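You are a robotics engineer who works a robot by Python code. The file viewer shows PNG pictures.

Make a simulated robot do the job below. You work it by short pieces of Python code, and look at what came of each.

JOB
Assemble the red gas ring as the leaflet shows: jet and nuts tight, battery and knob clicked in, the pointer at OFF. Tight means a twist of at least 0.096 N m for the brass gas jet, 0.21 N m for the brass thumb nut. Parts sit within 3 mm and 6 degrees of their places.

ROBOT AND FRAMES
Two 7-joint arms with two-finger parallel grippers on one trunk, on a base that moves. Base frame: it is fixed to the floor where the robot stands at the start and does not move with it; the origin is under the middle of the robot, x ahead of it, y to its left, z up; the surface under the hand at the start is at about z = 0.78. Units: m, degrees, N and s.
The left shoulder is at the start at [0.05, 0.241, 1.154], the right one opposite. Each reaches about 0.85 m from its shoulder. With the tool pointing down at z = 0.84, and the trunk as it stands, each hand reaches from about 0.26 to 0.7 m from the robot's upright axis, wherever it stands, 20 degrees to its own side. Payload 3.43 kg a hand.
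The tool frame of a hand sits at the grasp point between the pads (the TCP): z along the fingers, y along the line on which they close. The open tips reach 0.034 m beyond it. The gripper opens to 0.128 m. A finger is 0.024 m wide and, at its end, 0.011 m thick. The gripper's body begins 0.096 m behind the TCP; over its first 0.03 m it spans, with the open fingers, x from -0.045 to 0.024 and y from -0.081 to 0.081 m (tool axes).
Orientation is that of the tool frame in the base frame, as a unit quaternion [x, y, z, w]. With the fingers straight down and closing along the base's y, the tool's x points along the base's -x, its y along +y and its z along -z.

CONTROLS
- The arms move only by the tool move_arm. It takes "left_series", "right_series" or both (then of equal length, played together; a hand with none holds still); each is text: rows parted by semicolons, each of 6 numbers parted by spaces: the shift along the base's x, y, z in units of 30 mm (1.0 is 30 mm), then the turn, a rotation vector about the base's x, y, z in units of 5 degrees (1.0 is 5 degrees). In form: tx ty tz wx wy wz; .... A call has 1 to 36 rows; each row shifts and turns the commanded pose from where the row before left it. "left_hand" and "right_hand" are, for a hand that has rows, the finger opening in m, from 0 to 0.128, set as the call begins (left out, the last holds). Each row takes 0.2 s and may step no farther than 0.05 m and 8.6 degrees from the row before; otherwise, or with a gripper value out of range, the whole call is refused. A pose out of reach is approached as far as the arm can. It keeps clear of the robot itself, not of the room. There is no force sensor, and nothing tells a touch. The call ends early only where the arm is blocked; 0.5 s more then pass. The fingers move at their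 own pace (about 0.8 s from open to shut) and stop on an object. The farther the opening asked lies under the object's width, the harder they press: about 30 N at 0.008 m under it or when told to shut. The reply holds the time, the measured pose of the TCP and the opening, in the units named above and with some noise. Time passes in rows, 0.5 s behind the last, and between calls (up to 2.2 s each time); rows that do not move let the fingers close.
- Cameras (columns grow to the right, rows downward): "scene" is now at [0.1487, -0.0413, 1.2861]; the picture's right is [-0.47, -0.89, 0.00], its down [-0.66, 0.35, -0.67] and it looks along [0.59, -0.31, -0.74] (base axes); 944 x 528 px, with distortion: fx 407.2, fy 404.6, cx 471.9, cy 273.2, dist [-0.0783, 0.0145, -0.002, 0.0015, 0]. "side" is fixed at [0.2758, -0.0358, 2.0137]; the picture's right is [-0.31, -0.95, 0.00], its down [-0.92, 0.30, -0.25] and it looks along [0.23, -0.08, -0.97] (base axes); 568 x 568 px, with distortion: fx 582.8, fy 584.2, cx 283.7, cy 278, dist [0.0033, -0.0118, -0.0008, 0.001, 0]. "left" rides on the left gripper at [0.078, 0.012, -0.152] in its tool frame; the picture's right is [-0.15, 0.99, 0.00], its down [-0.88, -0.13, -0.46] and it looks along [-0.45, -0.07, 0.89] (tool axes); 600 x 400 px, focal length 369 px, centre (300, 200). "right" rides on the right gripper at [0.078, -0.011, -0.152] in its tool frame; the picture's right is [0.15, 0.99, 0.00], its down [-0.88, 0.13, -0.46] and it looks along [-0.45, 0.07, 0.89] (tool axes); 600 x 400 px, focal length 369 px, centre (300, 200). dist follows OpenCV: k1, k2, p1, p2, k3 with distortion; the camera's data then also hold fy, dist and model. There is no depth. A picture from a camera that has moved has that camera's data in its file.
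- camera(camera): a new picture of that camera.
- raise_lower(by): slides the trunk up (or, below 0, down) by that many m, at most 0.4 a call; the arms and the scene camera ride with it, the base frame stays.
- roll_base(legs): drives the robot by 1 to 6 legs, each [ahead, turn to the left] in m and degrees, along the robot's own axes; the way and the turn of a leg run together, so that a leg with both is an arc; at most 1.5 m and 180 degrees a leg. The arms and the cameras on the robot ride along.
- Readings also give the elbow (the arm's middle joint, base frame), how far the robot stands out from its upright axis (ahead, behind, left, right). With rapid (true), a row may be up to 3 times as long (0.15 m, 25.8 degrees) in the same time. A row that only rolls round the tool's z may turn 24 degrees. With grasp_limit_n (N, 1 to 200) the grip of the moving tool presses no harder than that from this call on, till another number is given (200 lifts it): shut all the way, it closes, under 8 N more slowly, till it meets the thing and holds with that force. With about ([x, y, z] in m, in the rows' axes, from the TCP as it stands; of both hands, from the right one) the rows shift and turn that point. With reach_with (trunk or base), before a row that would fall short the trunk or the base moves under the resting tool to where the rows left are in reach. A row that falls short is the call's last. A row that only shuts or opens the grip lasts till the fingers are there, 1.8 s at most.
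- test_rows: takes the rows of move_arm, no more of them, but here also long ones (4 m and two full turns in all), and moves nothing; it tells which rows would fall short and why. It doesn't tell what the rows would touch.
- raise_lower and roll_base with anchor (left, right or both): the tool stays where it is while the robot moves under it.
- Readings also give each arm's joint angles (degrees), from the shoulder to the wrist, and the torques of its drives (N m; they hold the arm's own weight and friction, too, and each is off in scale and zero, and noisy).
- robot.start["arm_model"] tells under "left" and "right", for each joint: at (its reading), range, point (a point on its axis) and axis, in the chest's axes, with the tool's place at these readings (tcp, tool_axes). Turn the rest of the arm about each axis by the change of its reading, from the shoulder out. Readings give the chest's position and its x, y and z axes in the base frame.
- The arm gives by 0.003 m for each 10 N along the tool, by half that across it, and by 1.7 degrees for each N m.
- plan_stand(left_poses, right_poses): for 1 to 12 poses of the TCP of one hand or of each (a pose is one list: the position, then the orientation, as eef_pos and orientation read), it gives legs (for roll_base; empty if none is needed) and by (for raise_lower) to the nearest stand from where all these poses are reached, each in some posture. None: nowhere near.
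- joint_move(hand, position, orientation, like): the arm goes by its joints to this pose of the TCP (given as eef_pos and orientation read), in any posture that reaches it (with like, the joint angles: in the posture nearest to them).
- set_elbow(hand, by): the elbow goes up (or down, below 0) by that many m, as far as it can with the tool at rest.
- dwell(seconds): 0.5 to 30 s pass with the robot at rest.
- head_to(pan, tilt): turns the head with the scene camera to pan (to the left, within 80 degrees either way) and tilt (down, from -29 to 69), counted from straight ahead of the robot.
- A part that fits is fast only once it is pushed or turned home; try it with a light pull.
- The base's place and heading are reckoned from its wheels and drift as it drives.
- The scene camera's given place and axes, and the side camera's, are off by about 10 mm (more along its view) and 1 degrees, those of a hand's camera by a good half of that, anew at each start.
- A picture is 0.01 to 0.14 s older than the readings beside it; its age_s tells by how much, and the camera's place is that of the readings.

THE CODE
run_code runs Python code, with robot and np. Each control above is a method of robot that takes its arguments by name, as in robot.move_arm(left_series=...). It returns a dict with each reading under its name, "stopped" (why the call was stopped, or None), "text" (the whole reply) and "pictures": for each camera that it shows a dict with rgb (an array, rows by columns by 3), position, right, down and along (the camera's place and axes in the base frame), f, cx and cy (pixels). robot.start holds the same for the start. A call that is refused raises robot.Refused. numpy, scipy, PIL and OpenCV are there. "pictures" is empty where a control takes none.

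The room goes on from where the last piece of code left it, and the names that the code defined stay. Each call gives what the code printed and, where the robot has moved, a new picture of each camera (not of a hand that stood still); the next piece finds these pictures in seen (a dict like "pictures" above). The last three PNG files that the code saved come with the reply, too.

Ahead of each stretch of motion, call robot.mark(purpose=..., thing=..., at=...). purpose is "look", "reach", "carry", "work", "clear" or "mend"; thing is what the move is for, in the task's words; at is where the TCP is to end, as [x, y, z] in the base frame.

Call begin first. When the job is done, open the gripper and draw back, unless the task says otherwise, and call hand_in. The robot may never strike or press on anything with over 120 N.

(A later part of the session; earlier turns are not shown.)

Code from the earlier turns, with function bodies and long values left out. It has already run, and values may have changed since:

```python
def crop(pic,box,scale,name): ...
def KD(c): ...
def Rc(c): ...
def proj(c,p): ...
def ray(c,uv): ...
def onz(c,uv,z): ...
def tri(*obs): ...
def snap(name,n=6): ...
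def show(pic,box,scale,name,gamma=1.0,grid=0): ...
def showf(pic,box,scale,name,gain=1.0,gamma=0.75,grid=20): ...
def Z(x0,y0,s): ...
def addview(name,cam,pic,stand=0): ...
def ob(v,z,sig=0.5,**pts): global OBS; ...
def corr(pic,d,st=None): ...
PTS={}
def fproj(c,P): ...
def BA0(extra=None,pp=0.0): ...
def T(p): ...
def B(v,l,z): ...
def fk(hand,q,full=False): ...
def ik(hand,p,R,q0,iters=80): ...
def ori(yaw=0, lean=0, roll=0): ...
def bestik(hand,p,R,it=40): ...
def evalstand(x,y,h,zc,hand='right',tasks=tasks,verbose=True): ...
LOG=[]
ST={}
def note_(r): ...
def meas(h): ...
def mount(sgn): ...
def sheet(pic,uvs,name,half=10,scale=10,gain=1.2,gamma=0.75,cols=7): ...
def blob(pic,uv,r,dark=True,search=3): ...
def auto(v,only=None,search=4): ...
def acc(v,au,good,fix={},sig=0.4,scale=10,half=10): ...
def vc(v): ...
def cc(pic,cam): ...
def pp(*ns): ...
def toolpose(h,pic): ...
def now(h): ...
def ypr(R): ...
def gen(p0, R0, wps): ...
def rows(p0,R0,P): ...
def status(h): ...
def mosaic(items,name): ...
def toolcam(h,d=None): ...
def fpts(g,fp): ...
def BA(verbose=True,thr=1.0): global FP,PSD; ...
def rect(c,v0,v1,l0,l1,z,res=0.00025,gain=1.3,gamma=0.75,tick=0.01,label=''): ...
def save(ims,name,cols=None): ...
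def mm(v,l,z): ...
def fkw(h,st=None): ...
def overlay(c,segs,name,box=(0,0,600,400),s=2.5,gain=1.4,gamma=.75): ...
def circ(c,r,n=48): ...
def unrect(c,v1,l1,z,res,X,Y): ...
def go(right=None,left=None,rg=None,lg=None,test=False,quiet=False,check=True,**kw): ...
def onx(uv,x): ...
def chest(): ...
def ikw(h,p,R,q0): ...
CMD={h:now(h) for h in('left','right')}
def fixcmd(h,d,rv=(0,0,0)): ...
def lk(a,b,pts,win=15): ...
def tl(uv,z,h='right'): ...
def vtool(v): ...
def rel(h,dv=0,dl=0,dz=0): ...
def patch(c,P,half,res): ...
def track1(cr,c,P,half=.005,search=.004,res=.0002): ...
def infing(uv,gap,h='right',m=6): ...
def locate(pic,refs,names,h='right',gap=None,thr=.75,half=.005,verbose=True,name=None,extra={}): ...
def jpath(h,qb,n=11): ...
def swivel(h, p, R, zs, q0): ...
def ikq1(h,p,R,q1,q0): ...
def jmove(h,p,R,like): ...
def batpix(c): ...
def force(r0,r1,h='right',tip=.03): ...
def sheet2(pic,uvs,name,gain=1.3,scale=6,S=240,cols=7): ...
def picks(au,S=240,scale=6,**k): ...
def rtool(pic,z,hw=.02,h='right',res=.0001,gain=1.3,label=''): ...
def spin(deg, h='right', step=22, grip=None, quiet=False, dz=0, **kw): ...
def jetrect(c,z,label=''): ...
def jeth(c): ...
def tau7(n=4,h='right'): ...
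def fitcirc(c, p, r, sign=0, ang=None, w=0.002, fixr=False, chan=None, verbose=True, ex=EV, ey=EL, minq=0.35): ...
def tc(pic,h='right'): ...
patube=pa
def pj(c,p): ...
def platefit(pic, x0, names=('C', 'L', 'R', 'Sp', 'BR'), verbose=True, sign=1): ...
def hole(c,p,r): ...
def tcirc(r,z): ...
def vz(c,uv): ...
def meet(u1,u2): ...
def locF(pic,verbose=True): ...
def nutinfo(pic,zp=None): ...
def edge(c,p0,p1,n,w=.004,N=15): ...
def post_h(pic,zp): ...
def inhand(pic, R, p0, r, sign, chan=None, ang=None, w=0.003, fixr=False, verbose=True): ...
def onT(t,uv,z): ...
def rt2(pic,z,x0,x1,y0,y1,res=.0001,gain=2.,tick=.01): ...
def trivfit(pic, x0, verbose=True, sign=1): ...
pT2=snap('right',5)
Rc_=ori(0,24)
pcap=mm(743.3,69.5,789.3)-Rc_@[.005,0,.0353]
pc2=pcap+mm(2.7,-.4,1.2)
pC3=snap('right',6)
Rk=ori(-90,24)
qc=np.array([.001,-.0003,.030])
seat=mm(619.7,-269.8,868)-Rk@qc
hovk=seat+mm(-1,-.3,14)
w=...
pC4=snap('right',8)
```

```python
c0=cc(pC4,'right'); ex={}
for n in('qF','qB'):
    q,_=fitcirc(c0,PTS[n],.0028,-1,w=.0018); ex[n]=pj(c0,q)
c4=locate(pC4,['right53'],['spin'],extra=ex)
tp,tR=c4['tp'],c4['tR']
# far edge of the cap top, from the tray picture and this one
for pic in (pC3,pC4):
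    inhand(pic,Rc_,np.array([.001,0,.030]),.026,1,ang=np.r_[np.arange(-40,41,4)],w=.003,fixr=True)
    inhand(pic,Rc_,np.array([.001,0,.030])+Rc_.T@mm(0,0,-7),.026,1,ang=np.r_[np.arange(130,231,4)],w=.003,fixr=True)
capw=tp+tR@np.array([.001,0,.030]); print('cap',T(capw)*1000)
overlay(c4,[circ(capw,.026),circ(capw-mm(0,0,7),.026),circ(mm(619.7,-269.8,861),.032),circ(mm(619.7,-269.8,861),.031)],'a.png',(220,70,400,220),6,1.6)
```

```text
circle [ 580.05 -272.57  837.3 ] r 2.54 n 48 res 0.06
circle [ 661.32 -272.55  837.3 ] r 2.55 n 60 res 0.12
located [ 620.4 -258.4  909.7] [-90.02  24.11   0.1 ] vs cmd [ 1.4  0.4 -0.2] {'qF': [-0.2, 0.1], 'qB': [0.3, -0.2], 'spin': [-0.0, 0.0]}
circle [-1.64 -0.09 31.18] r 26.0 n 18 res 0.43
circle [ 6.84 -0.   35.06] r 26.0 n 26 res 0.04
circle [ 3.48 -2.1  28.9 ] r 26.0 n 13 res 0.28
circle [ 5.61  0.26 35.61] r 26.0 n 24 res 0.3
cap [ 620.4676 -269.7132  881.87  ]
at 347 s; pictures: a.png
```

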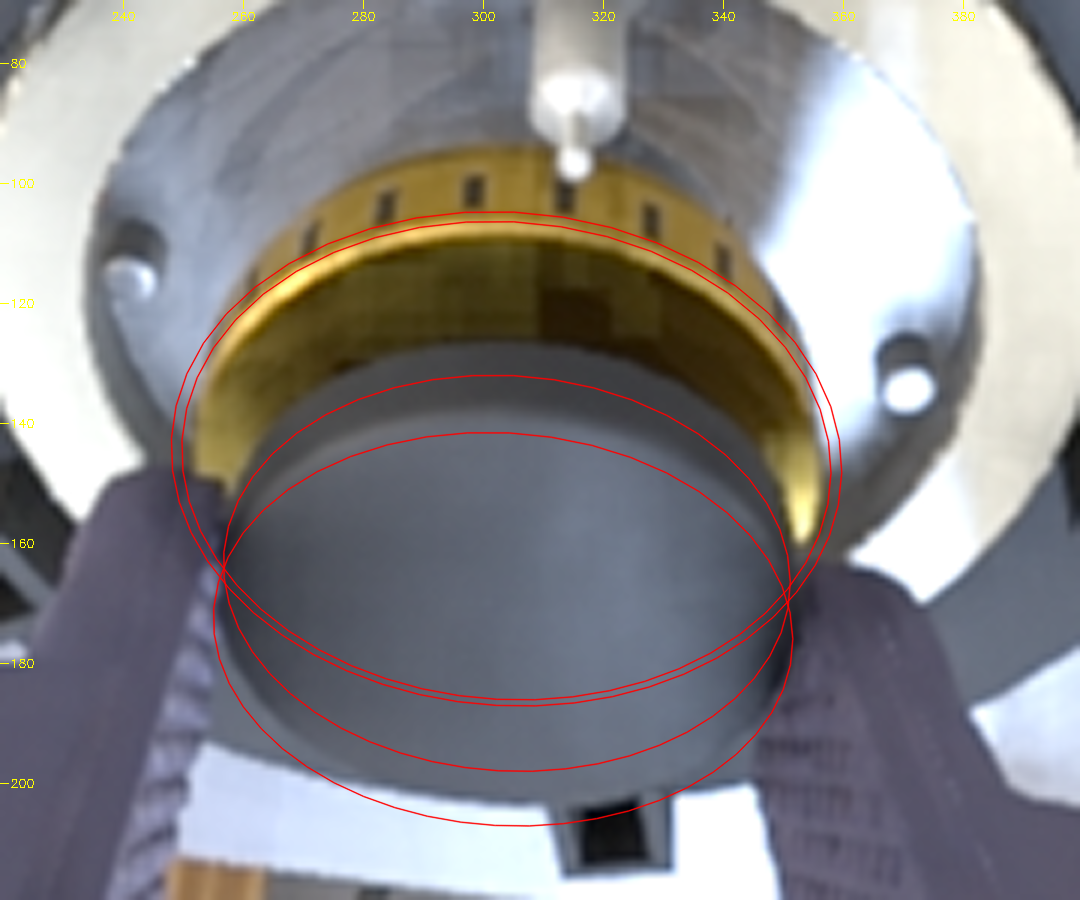

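```python
qb,_=inhand(pC4,Rc_,np.array([.00684,0,.03506]),.026,1,ang=np.r_[np.arange(120,241,4)],w=.0015,fixr=True,chan=(1,0,-1))
qb3,_=inhand(pC3,Rc_,np.array([.00684,0,.03506]),.026,1,ang=np.r_[np.arange(110,251,4)],w=.0015,fixr=True)
qc=qb3+Rc_.T@mm(0,0,7); capw=tp+tR@qc; print('cap',T(capw)*1000)
pb,rb=fitcirc(c4,mm(619.7,-269.8,860),.030,-1,ang=np.r_[np.arange(-5,30,3),np.arange(150,185,3)],w=.002,chan=(1,0,-1),fixr=True)
overlay(c4,[circ(capw,.026),circ(capw-mm(0,0,7),.026),circ(mm(619.7,-269.8,860),.030),circ(mm(619.7,-269.8,850),.030)],'a.png',(220,70,400,220),6,1.6)
```

```text
circle [ 7.26 -0.07 34.87] r 26.0 n 31 res 0.07
circle [ 6.86  0.01 35.05] r 26.0 n 36 res 0.06
cap [ 620.4713 -266.4179  881.8656]
circle [ 619.66 -268.65  860.  ] r 30.0 n 24 res 0.11
at 347 s; pictures: a.png
```

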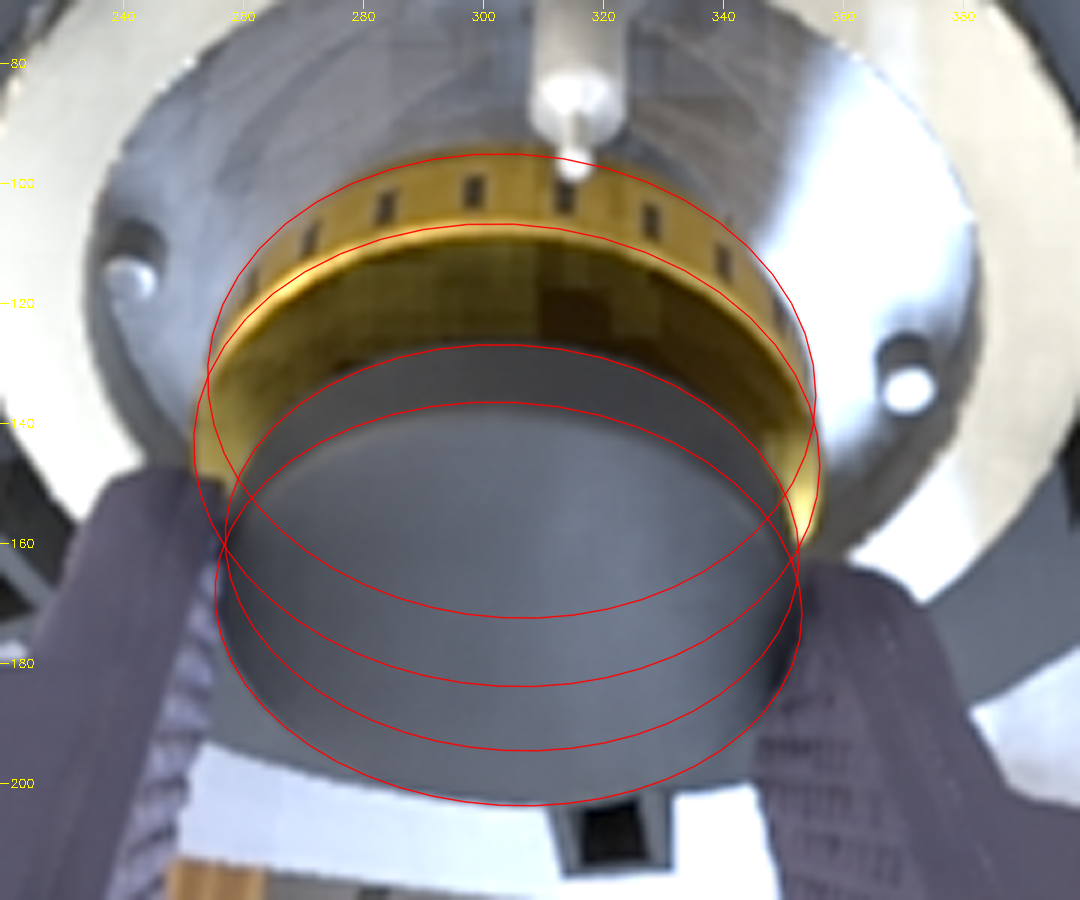

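```python
go(right=[(rel('right',-.8,-3.0,-4),None,.003),(rel('right',-.8,-3.0,-8),None,.002)],quiet=True); r0=LOG[-1]
go(right=[(rel('right',0,0,-4),None,.0012)]); print('F',force(r0,LOG[-1]))
pC5=snap('right',8); c5=locate(pC5,['right53'],['spin'],extra={n:pj(cc(pC5,'right'),fitcirc(cc(pC5,'right'),PTS[n],.0028,-1,w=.0018)[0]) for n in('qF','qB')})
qb5,_=inhand(pC5,Rc_,qb,.026,1,ang=np.r_[np.arange(120,241,4)],w=.0015,fixr=True,chan=(1,0,-1))
capw=c5['tp']+c5['tR']@qc; print('cap',T(capw)*1000)
overlay(c5,[circ(capw-mm(0,0,7),.026),circ(mm(619.7,-269.4,860),.030)],'a.png',(220,70,400,220),6,1.6)
```

```text
right TCP [ 619.5 -261.3  900.1] ypr [-90.1  24.1   0.1] err [1.3 0.5 2.2] [-0.07 -0.14 -0.03] read-cam [-0.6 -1.6 -0.4] gap 0.0508 
   q [74.1, 78.8, -81.0, 109.5, -109.0, 104.6, -35.7] tau [6.84, 1.49, 5.51, 0.14, -0.11, -0.1, 0.11] t 349.2
F [-0.5 -0.3  6. ]
circle [ 580.23 -271.75  837.3 ] r 2.61 n 50 res 0.06
circle [ 661.66 -271.88  837.3 ] r 2.56 n 60 res 0.13
located [ 619.4 -260.6  899.9] [-90.01  24.05   0.1 ] vs cmd [1.2 1.2 2. ] {'qF': [-0.3, -0.1], 'qB': [0.2, -0.4], 'spin': [0.0, 0.3]}
circle [ 7.36  0.04 34.83] r 26.0 n 30 res 0.17
cap [ 619.4964 -268.6546  872.052 ]
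at 349 s; pictures: scene, right, side, a.png
```

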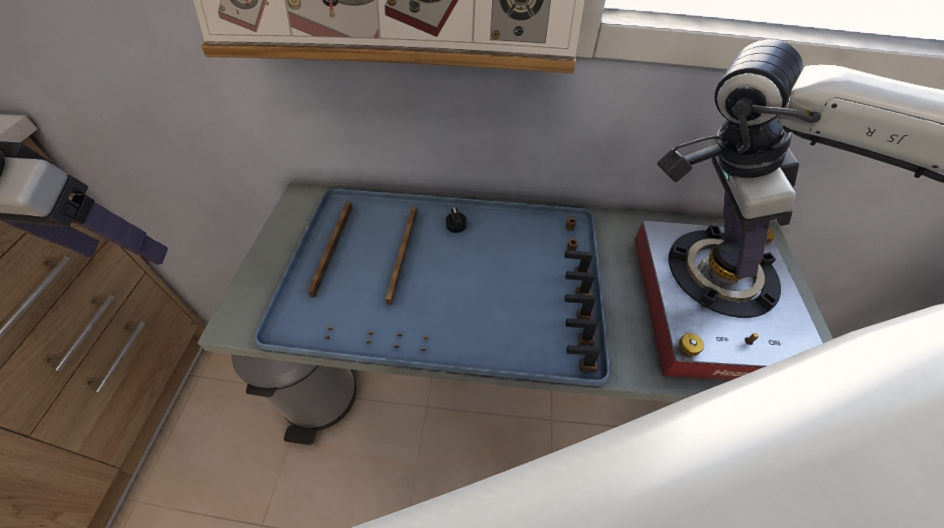

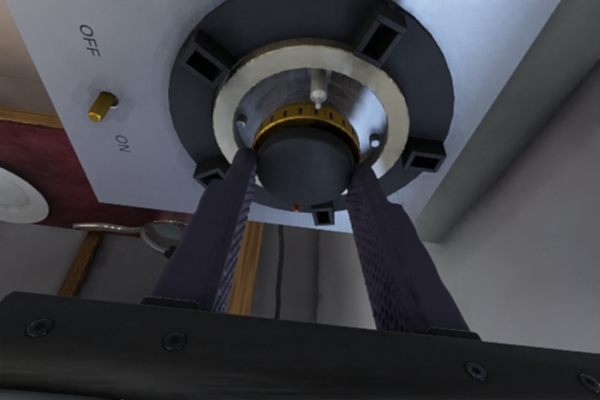

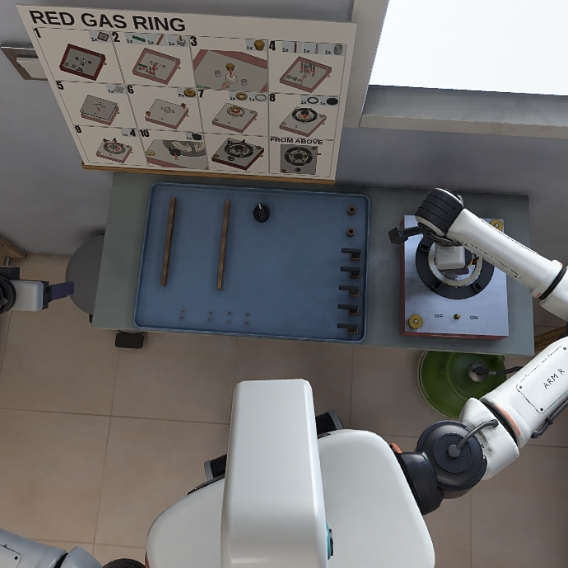

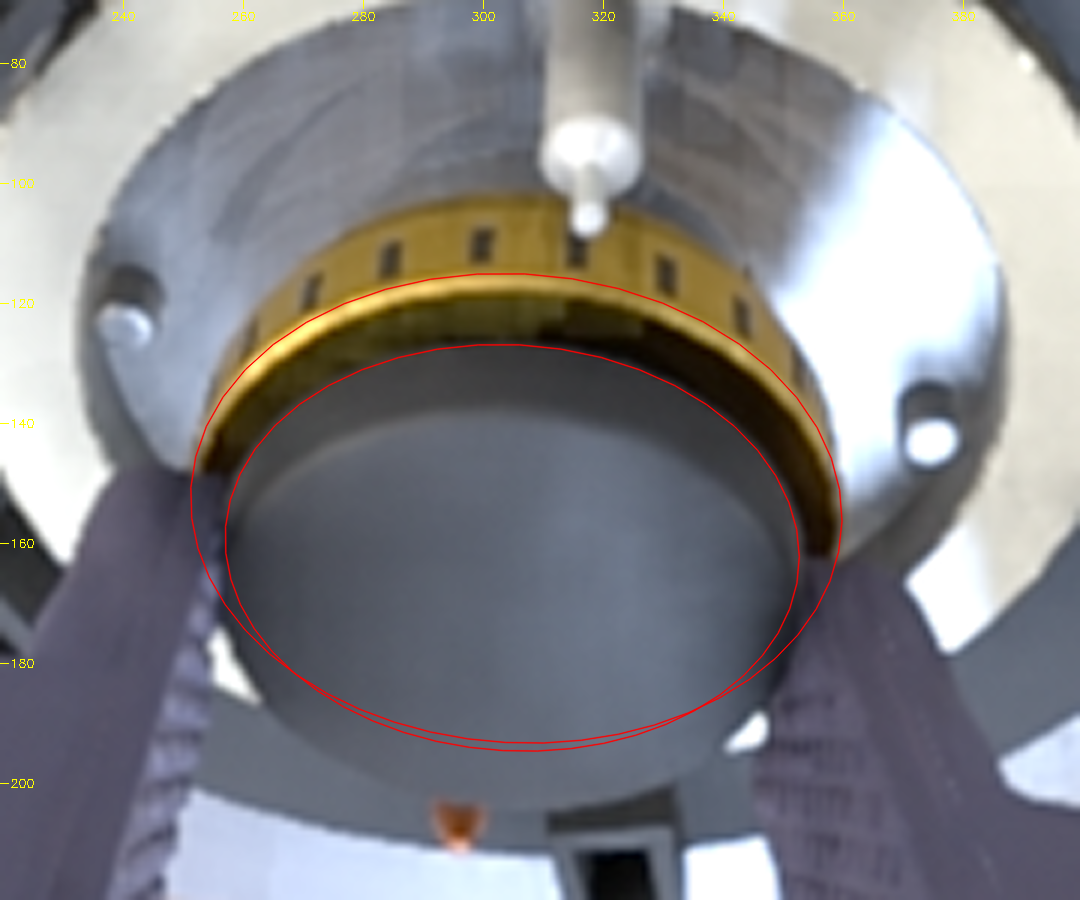

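```python
go(right=[(rel('right',0.1,-1.5,0.8),None,.0006)]); print('F',force(r0,LOG[-1]))
pC6=snap('right',8); c6=locate(pC6,['right53'],['spin'],extra={n:pj(cc(pC6,'right'),fitcirc(cc(pC6,'right'),PTS[n],.0028,-1,w=.0018)[0]) for n in('qF','qB')})
qb6,_=inhand(pC6,Rc_,qb,.026,1,ang=np.r_[np.arange(120,241,4)],w=.0015,fixr=True,chan=(1,0,-1))
capw=c6['tp']+c6['tR']@qc; print('cap',T(capw)*1000)
overlay(c6,[circ(capw-mm(0,0,7),.026),circ(mm(619.7,-269.4,860),.030)],'a.png',(220,70,400,220),6,1.6)
```

```text
right TCP [ 619.6 -261.4  900. ] ypr [-90.   24.    0.1] err [1.3 1.9 1.4] [ 0.05 -0.1  -0.  ] read-cam [-0.7 -1.7 -0.3] gap 0.0508 
   q [74.1, 78.9, -80.9, 109.5, -108.9, 104.5, -35.8] tau [8.53, 3.51, 6.25, 0.74, -0.25, 0.5, -0.01] t 349.9
F [0.7 0.7 0.1]
circle [ 580.26 -271.68  837.3 ] r 2.62 n 48 res 0.05
circle [ 661.7  -271.79  837.3 ] r 2.55 n 60 res 0.14
located [ 619.5 -260.7  899.8] [-89.98  23.94   0.06] vs cmd [1.2 2.6 1.2] {'qF': [-0.2, -0.0], 'qB': [0.2, -0.4], 'spin': [0.0, 0.3]}
circle [ 7.35  0.02 34.83] r 26.0 n 30 res 0.13
cap [ 619.5372 -268.6863  871.9927]
at 350 s; pictures: scene, side, a.png
```

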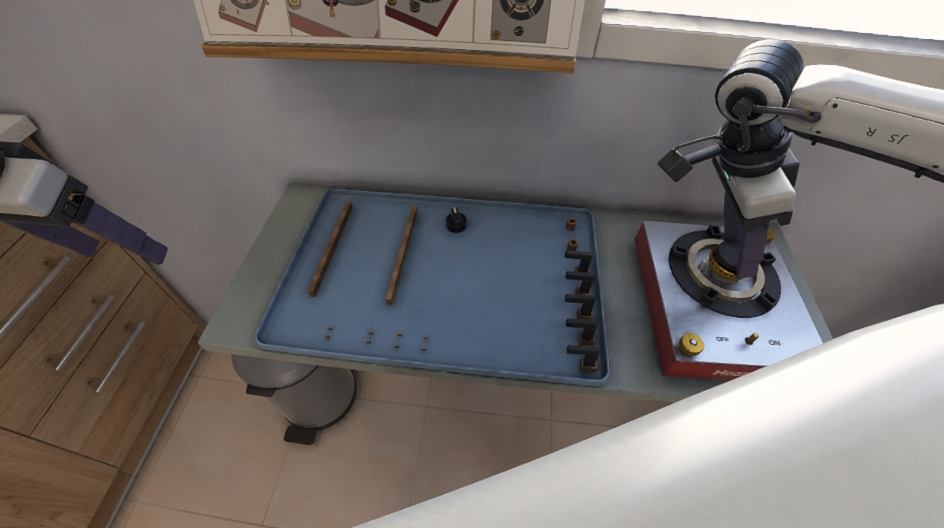

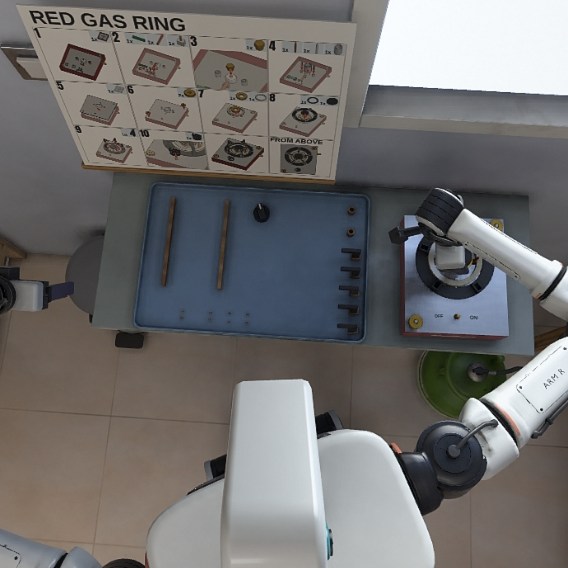

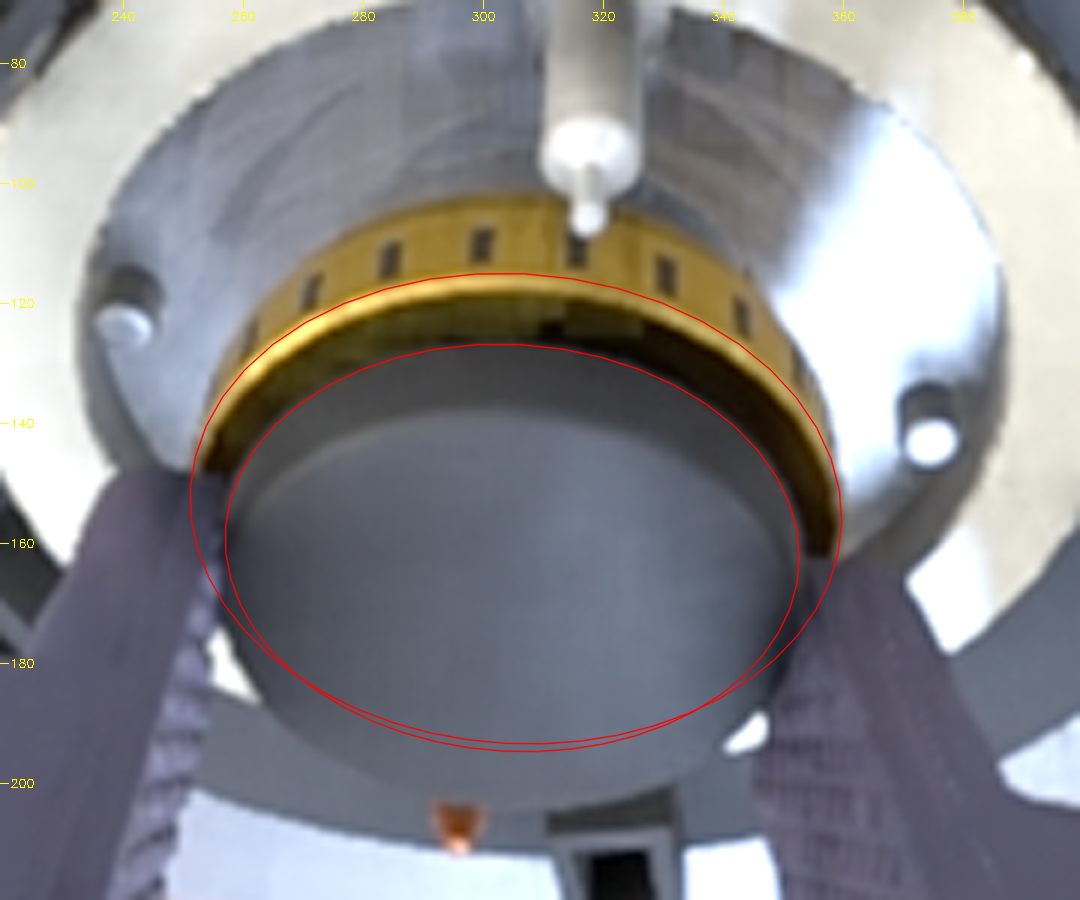

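```python
go(right=[(rel('right',0,.9,1.7),None,.001)])
robot.mark(purpose='clear',thing='black cap',at=CMD['right'][0].tolist())
go(right=[('wait',2)],rg=.059)
pC7=snap('right',8); c7=locate(pC7,['right53'],['spin'],extra={n:pj(cc(pC7,'right'),fitcirc(cc(pC7,'right'),PTS[n],.0028,-1,w=.0018)[0]) for n in('qF','qB')})
overlay(c7,[circ(mm(619.7,-269.4,861.3),.026),circ(mm(619.7,-269.4,868.3),.026),circ(mm(619.7,-269.4,860),.030)],'a.png',(220,70,400,220),6,1.6)
```

```text
right TCP [ 620.  -263.3  899.9] ypr [-90.1  24.1   0.2] err [ 1.7 -0.9 -0.4] [-0.07 -0.22 -0.04] read-cam [-1.8  0.8  0.3] gap 0.0508 
   q [74.1, 79.1, -80.9, 109.7, -109.0, 104.6, -35.8] tau [9.13, 3.08, 6.95, 0.83, -0.4, 0.55, 0.07] t 350.7
right TCP [ 620.1 -263.4  900.1] ypr [-90.2  24.1   0.3] err [ 1.8 -1.  -0.2] [-0.08 -0.26 -0.06] read-cam [-1.8  0.9  0.4] gap 0.0588 
   q [74.1, 79.2, -80.8, 109.7, -109.0, 104.6, -35.8] tau [9.06, 2.08, 6.55, 0.57, -0.26, 0.38, 0.05] t 351.6
circle [ 581.14 -271.97  837.3 ] r 2.52 n 49 res 0.08
circle [ 662.36 -272.32  837.3 ] r 2.5 n 60 res 0.1
located [ 619.2 -262.   900.5] [-90.11  24.05   0.21] vs cmd [0.9 0.5 0.1] {'qF': [-0.2, 0.1], 'qB': [0.2, -0.5], 'spin': [-0.1, 0.3]}
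at 352 s; pictures: scene, right, side, a.png
```

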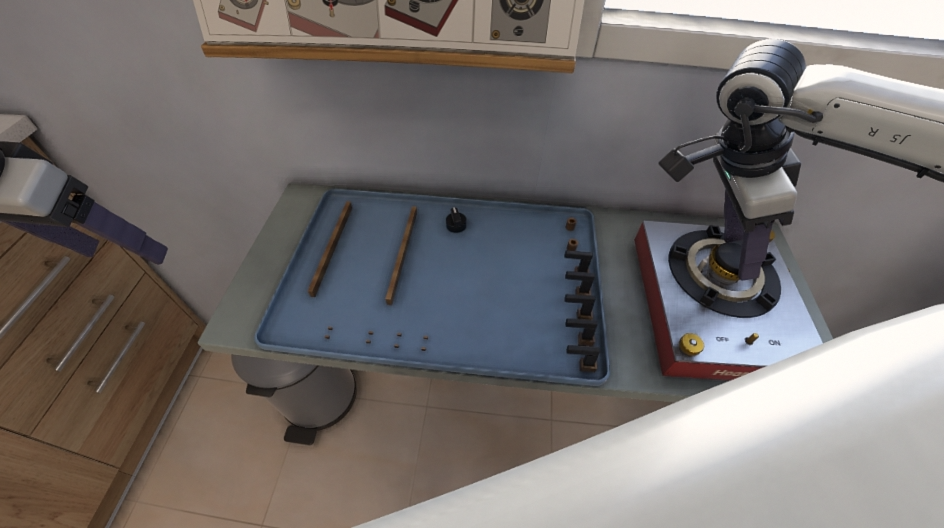

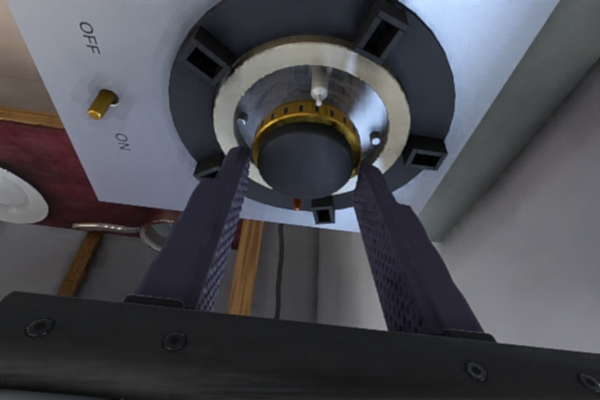

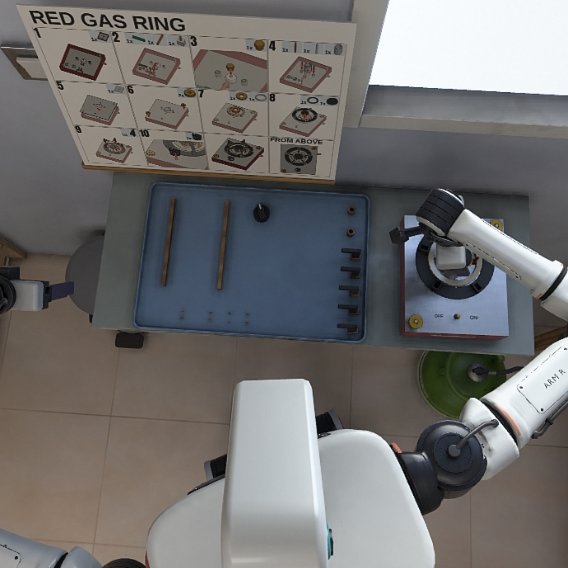

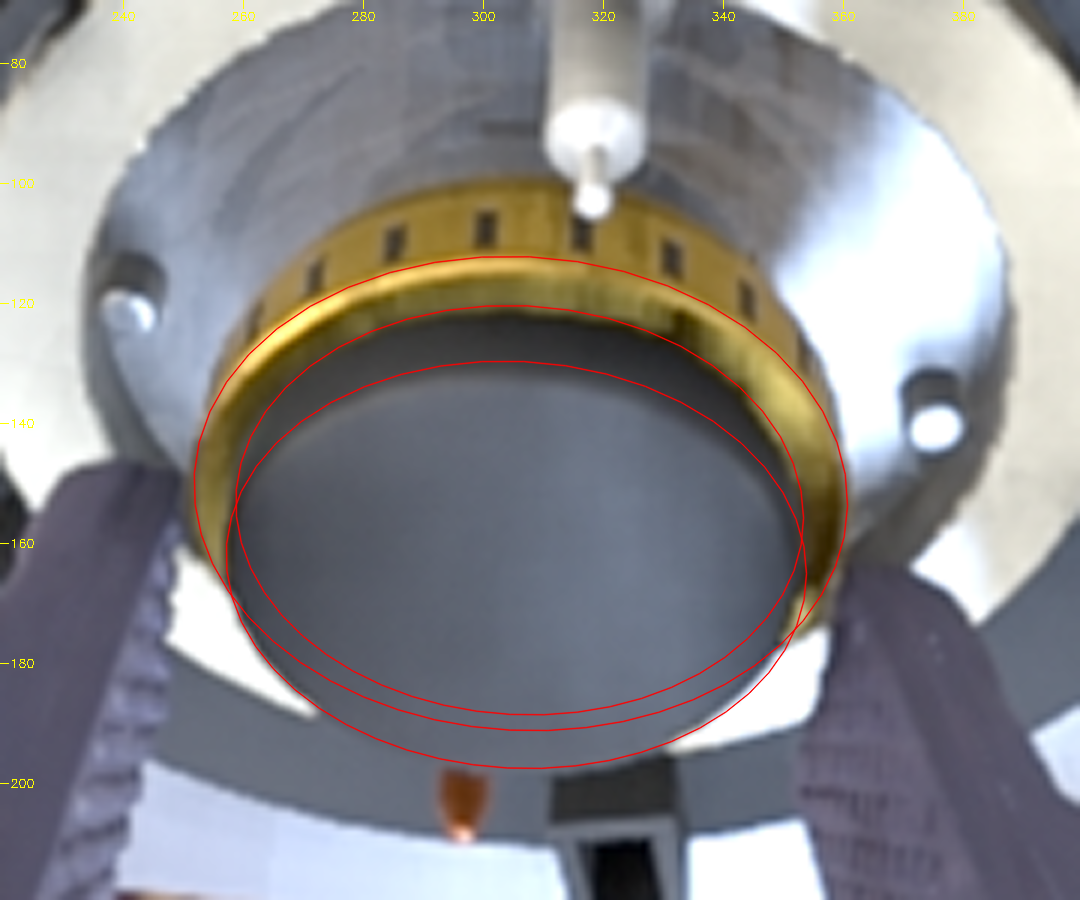

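```python
names=[k for k,v in globals().items() if isinstance(v,dict) and 'f32' in v and 'position' in v and v['f32'].shape==(400,600,3) and k.startswith('p')]
good=[]
for k in names:
    c=globals()[k]
    try:
        uv=fproj(c,np.array([mm(v,-55,820) for v in (474,515,556,598,640)]))
        dep=np.array([(mm(v,-55,820)-c['position'])@c['along'] for v in (474,515,556,598,640)])
        ok=(uv[:,0]>10)&(uv[:,0]<590)&(uv[:,1]>10)&(uv[:,1]<280)&(dep>0)
        if ok.sum()>=2: print(k,ok.astype(int),np.round(T(c['position'])*1000),np.round(dep.mean(),2)); good.append(k)
    except Exception as e: pass
print([ (k,np.round(T(PTS[k])*1000,1)) for k in('s1','s2','s3','s4','s5')])
pS=snap('scene',10); showf(pS,(540,220,640,390),7,'b.png',1.5)
```

```text
pc [0 0 0 1 1] [ 564. -193. 1042.] 0.18
pd [0 0 0 1 1] [ 566. -191. 1030.] 0.17
pT2 [0 0 0 1 1] [ 563. -192. 1065.] 0.2
[('s1', array([661.2,  97.3, 799.3])), ('s2', array([634. ,  19.7, 799.2])), ('s3', array([552.2,  21.7, 799.4])), ('s4', array([528.6, 100.8, 799.5])), ('s5', array([596.2, 147. , 799. ]))]
at 352 s; pictures: b.png
```

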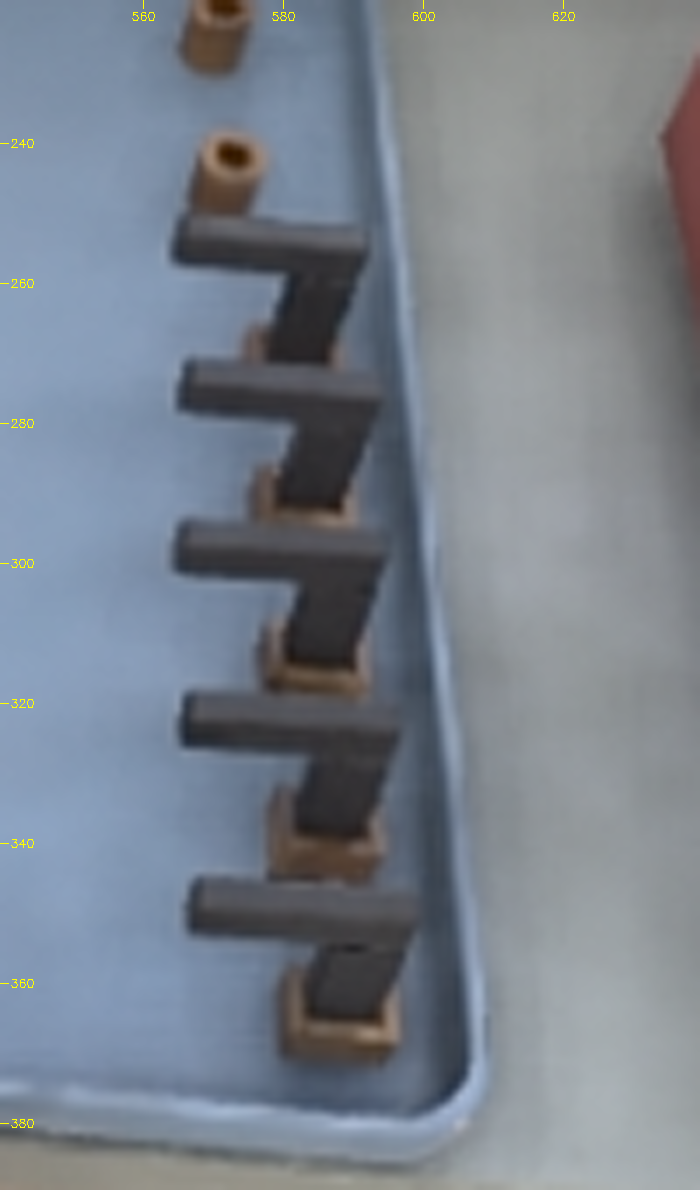

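```python
pD=snap('side',10); cS=cc(pS,'scene'); cD=cc(pD,'side')
ims=[]
for z in (.826,.832):
    ims+= [rect(cS,.45,.67,-.09,-.01,z,.00025,1.5,label='scene %g'%z), rect(cD,.45,.67,-.09,-.01,z,.00025,1.8,label='side %g'%z)]
save(ims,'a.png',4)
showf(pT2,(300,0,600,300),3.5,'b.png',1.5)
showf(patube,(0,0,600,400),2,'c.png',1.5)
```

```text
at 352 s; pictures: a.png, b.png, c.png
```

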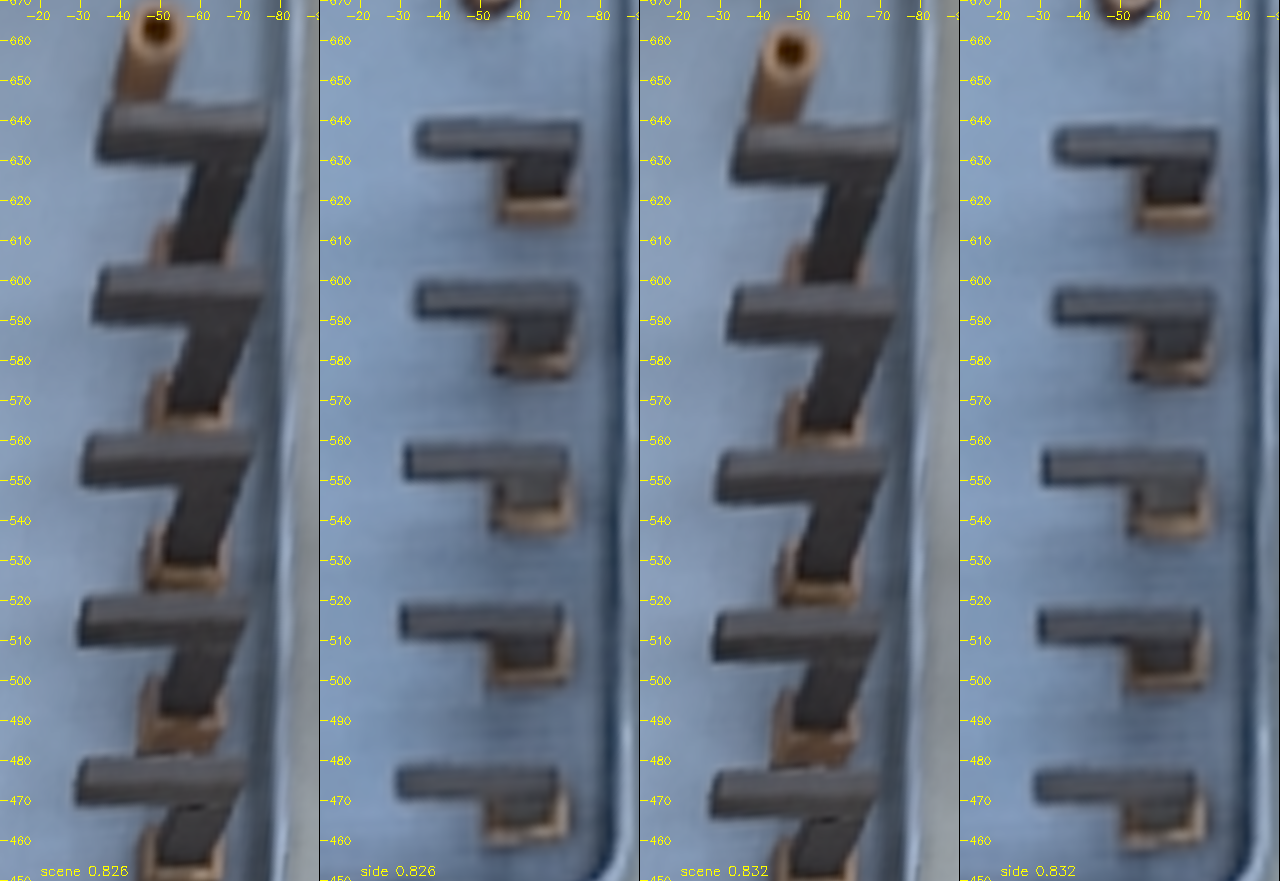

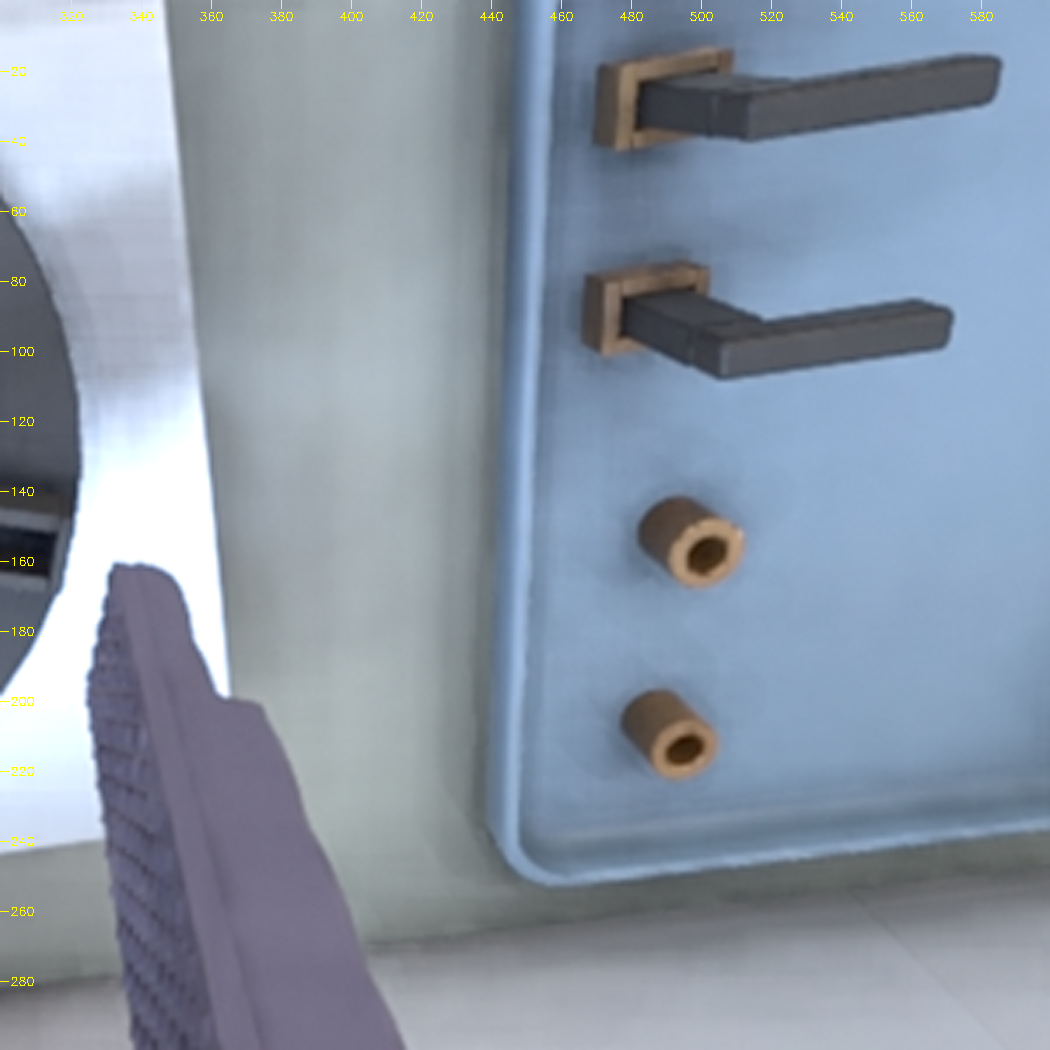

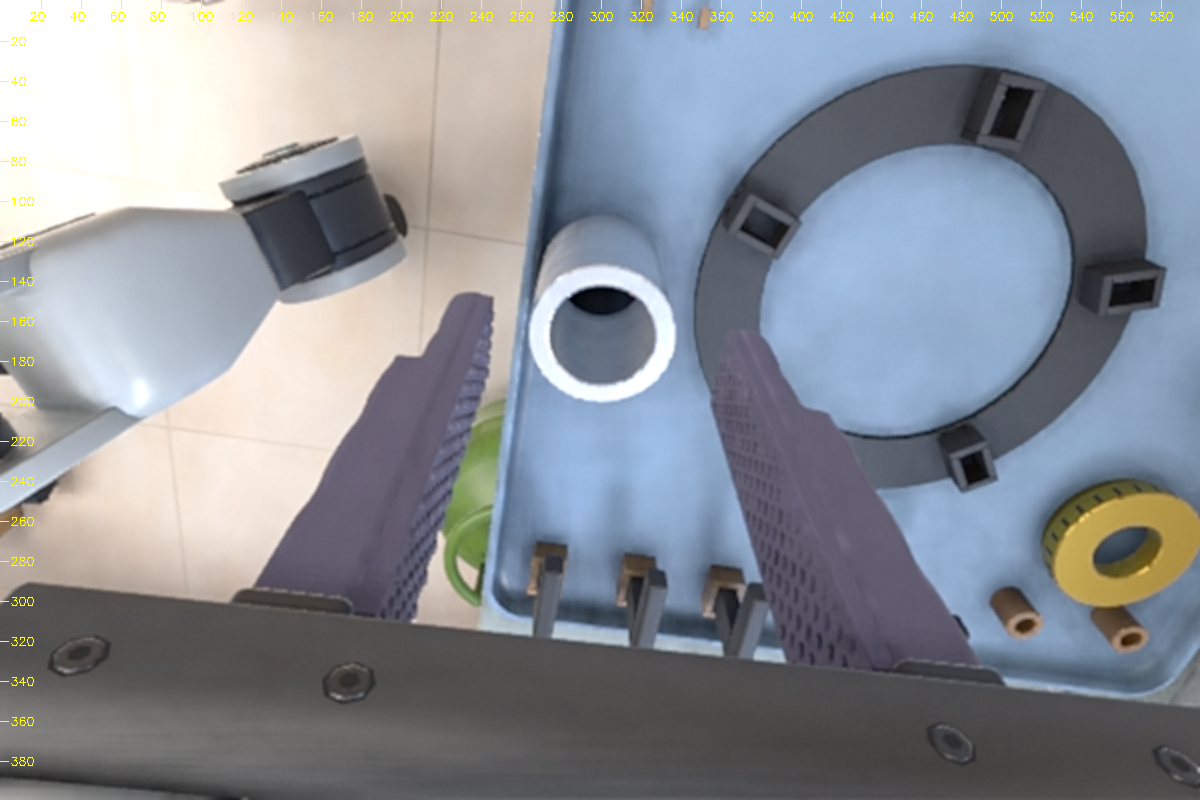

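```python
Rp=ori(-90,0)
PR={1:(636,-68),2:(595.5,-67),3:(555,-65),4:(515,-63.5),5:(475,-62.5)}
robot.mark(purpose='clear',thing='black cap',at=rel('right',0,25,24).tolist())
go(right=[(rel('right',0,3,10),None,.01),(rel('right',0,25,24),ori(-90,20),.03)],quiet=True)
hp=mm(*PR[2],878)
robot.mark(purpose='reach',thing='prong',at=(hp-mm(0,0,32)).tolist())
go(right=[(mm(602,-120,905),ori(-90,6),.04),(hp,Rp,.025)],rg=.022)
pP2=snap('right',8); showf(pP2,(0,0,600,400),2,'a.png',1.6)
```

```text
right TCP [596.3 -68.6 878.2] ypr [-90.    0.2  -0. ] err [ 0.8 -1.6  0.2] [-0.22  0.04 -0.04] read-cam [-0.8  0.3  0.8] gap 0.0242 
   q [73.9, 64.7, -79.0, 112.1, -97.7, 89.4, -18.5] tau [10.53, 1.79, 7.18, 0.89, 0.04, -0.02, -0.02] t 354.6
at 355 s; pictures: scene, right, side, a.png
```

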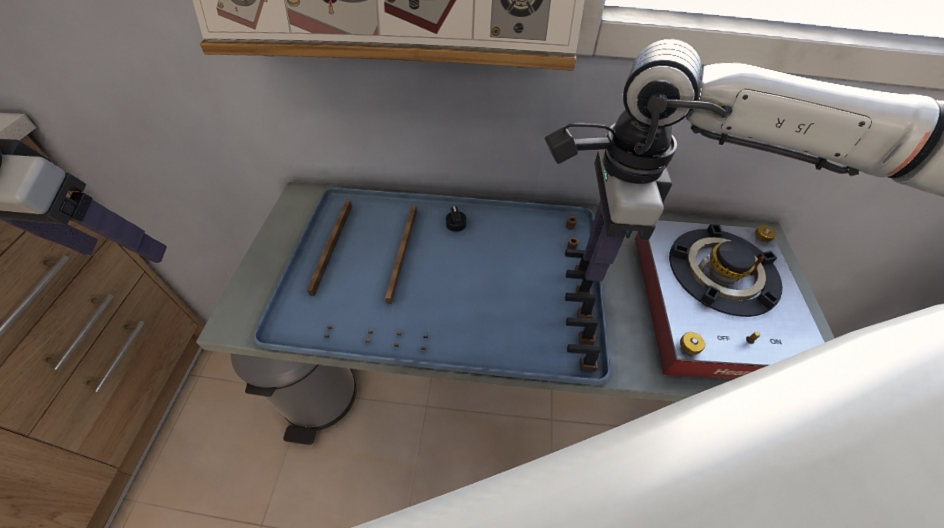

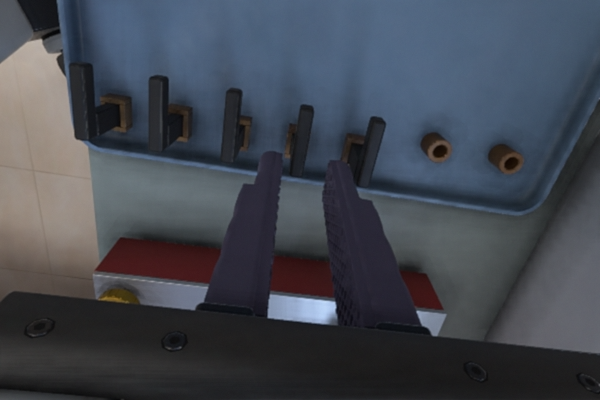

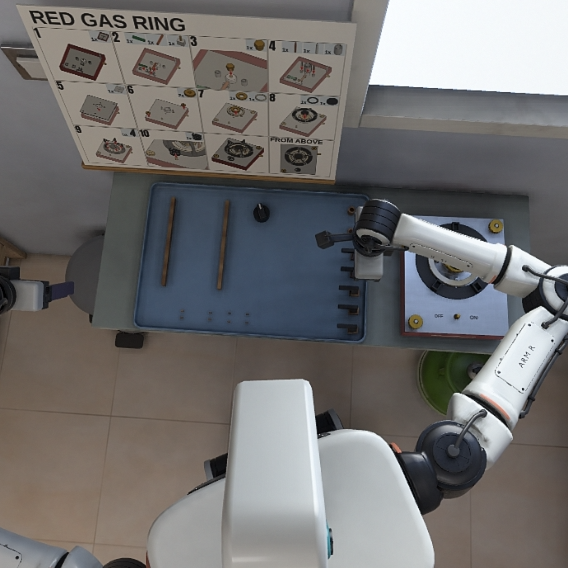

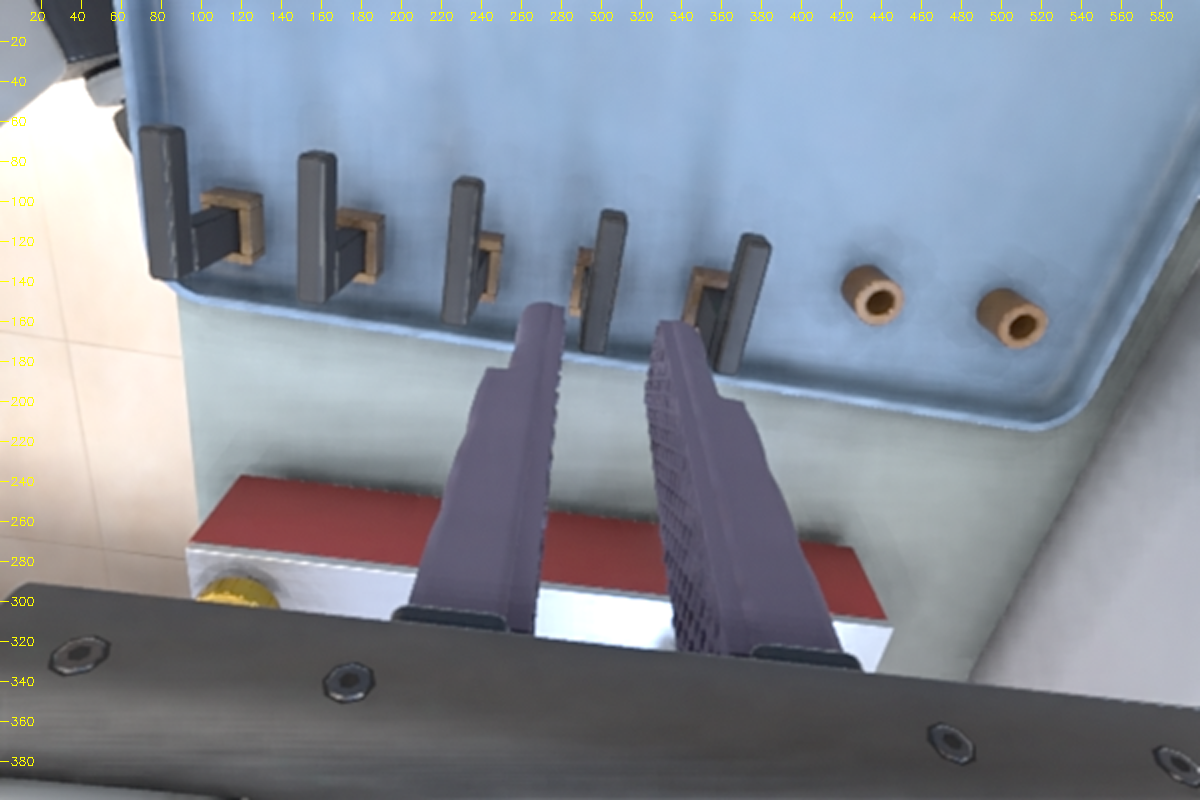

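```python
def locH(pic,verbose=True):
    c=cc(pic,'right'); ex={}
    for n in ('igH','tcH'):
        u=pj(c,PTS[n])
        if 20<u[0]<580 and 20<u[1]<280:
            q,_=fitcirc(c,PTS[n],.0048,1,w=.003,verbose=verbose); ex[n]=pj(c,q)
    return locate(pic,[],[],extra=ex,verbose=verbose)
cP2=locH(pP2)
cT2=cc(pT2,'right'); fitcirc(cT2,PTS['igH'],.0048,1,w=.003);fitcirc(cT2,PTS['tcH'],.0048,1,w=.003)
ims=[]
for z in (.828,.832):
    ims+=[rect(cP2,.575,.655,-.09,-.02,z,.00012,2.2,label='now %g'%z),rect(cT2,.575,.655,-.09,-.02,z,.00012,2.0,label='T2 %g'%z)]
save(ims,'a.png',2)
showf(pP2,(60,50,210,170),8,'b.png',2.2)
```

```text
circle [686.36 -56.73 800.16] r 4.56 n 60 res 0.14
circle [736.29 -58.   800.05] r 4.47 n 60 res 0.09
located [596.6 -68.2 877.9] [-90.03   0.21  -0.04] vs cmd [ 1.1 -1.2 -0.1] {'igH': [0.1, 0.1], 'tcH': [-0.1, -0.1]}
circle [686.06 -58.02 800.16] r 4.43 n 60 res 0.08
circle [735.69 -59.1  800.05] r 4.31 n 60 res 0.13
at 355 s; pictures: a.png, b.png
```

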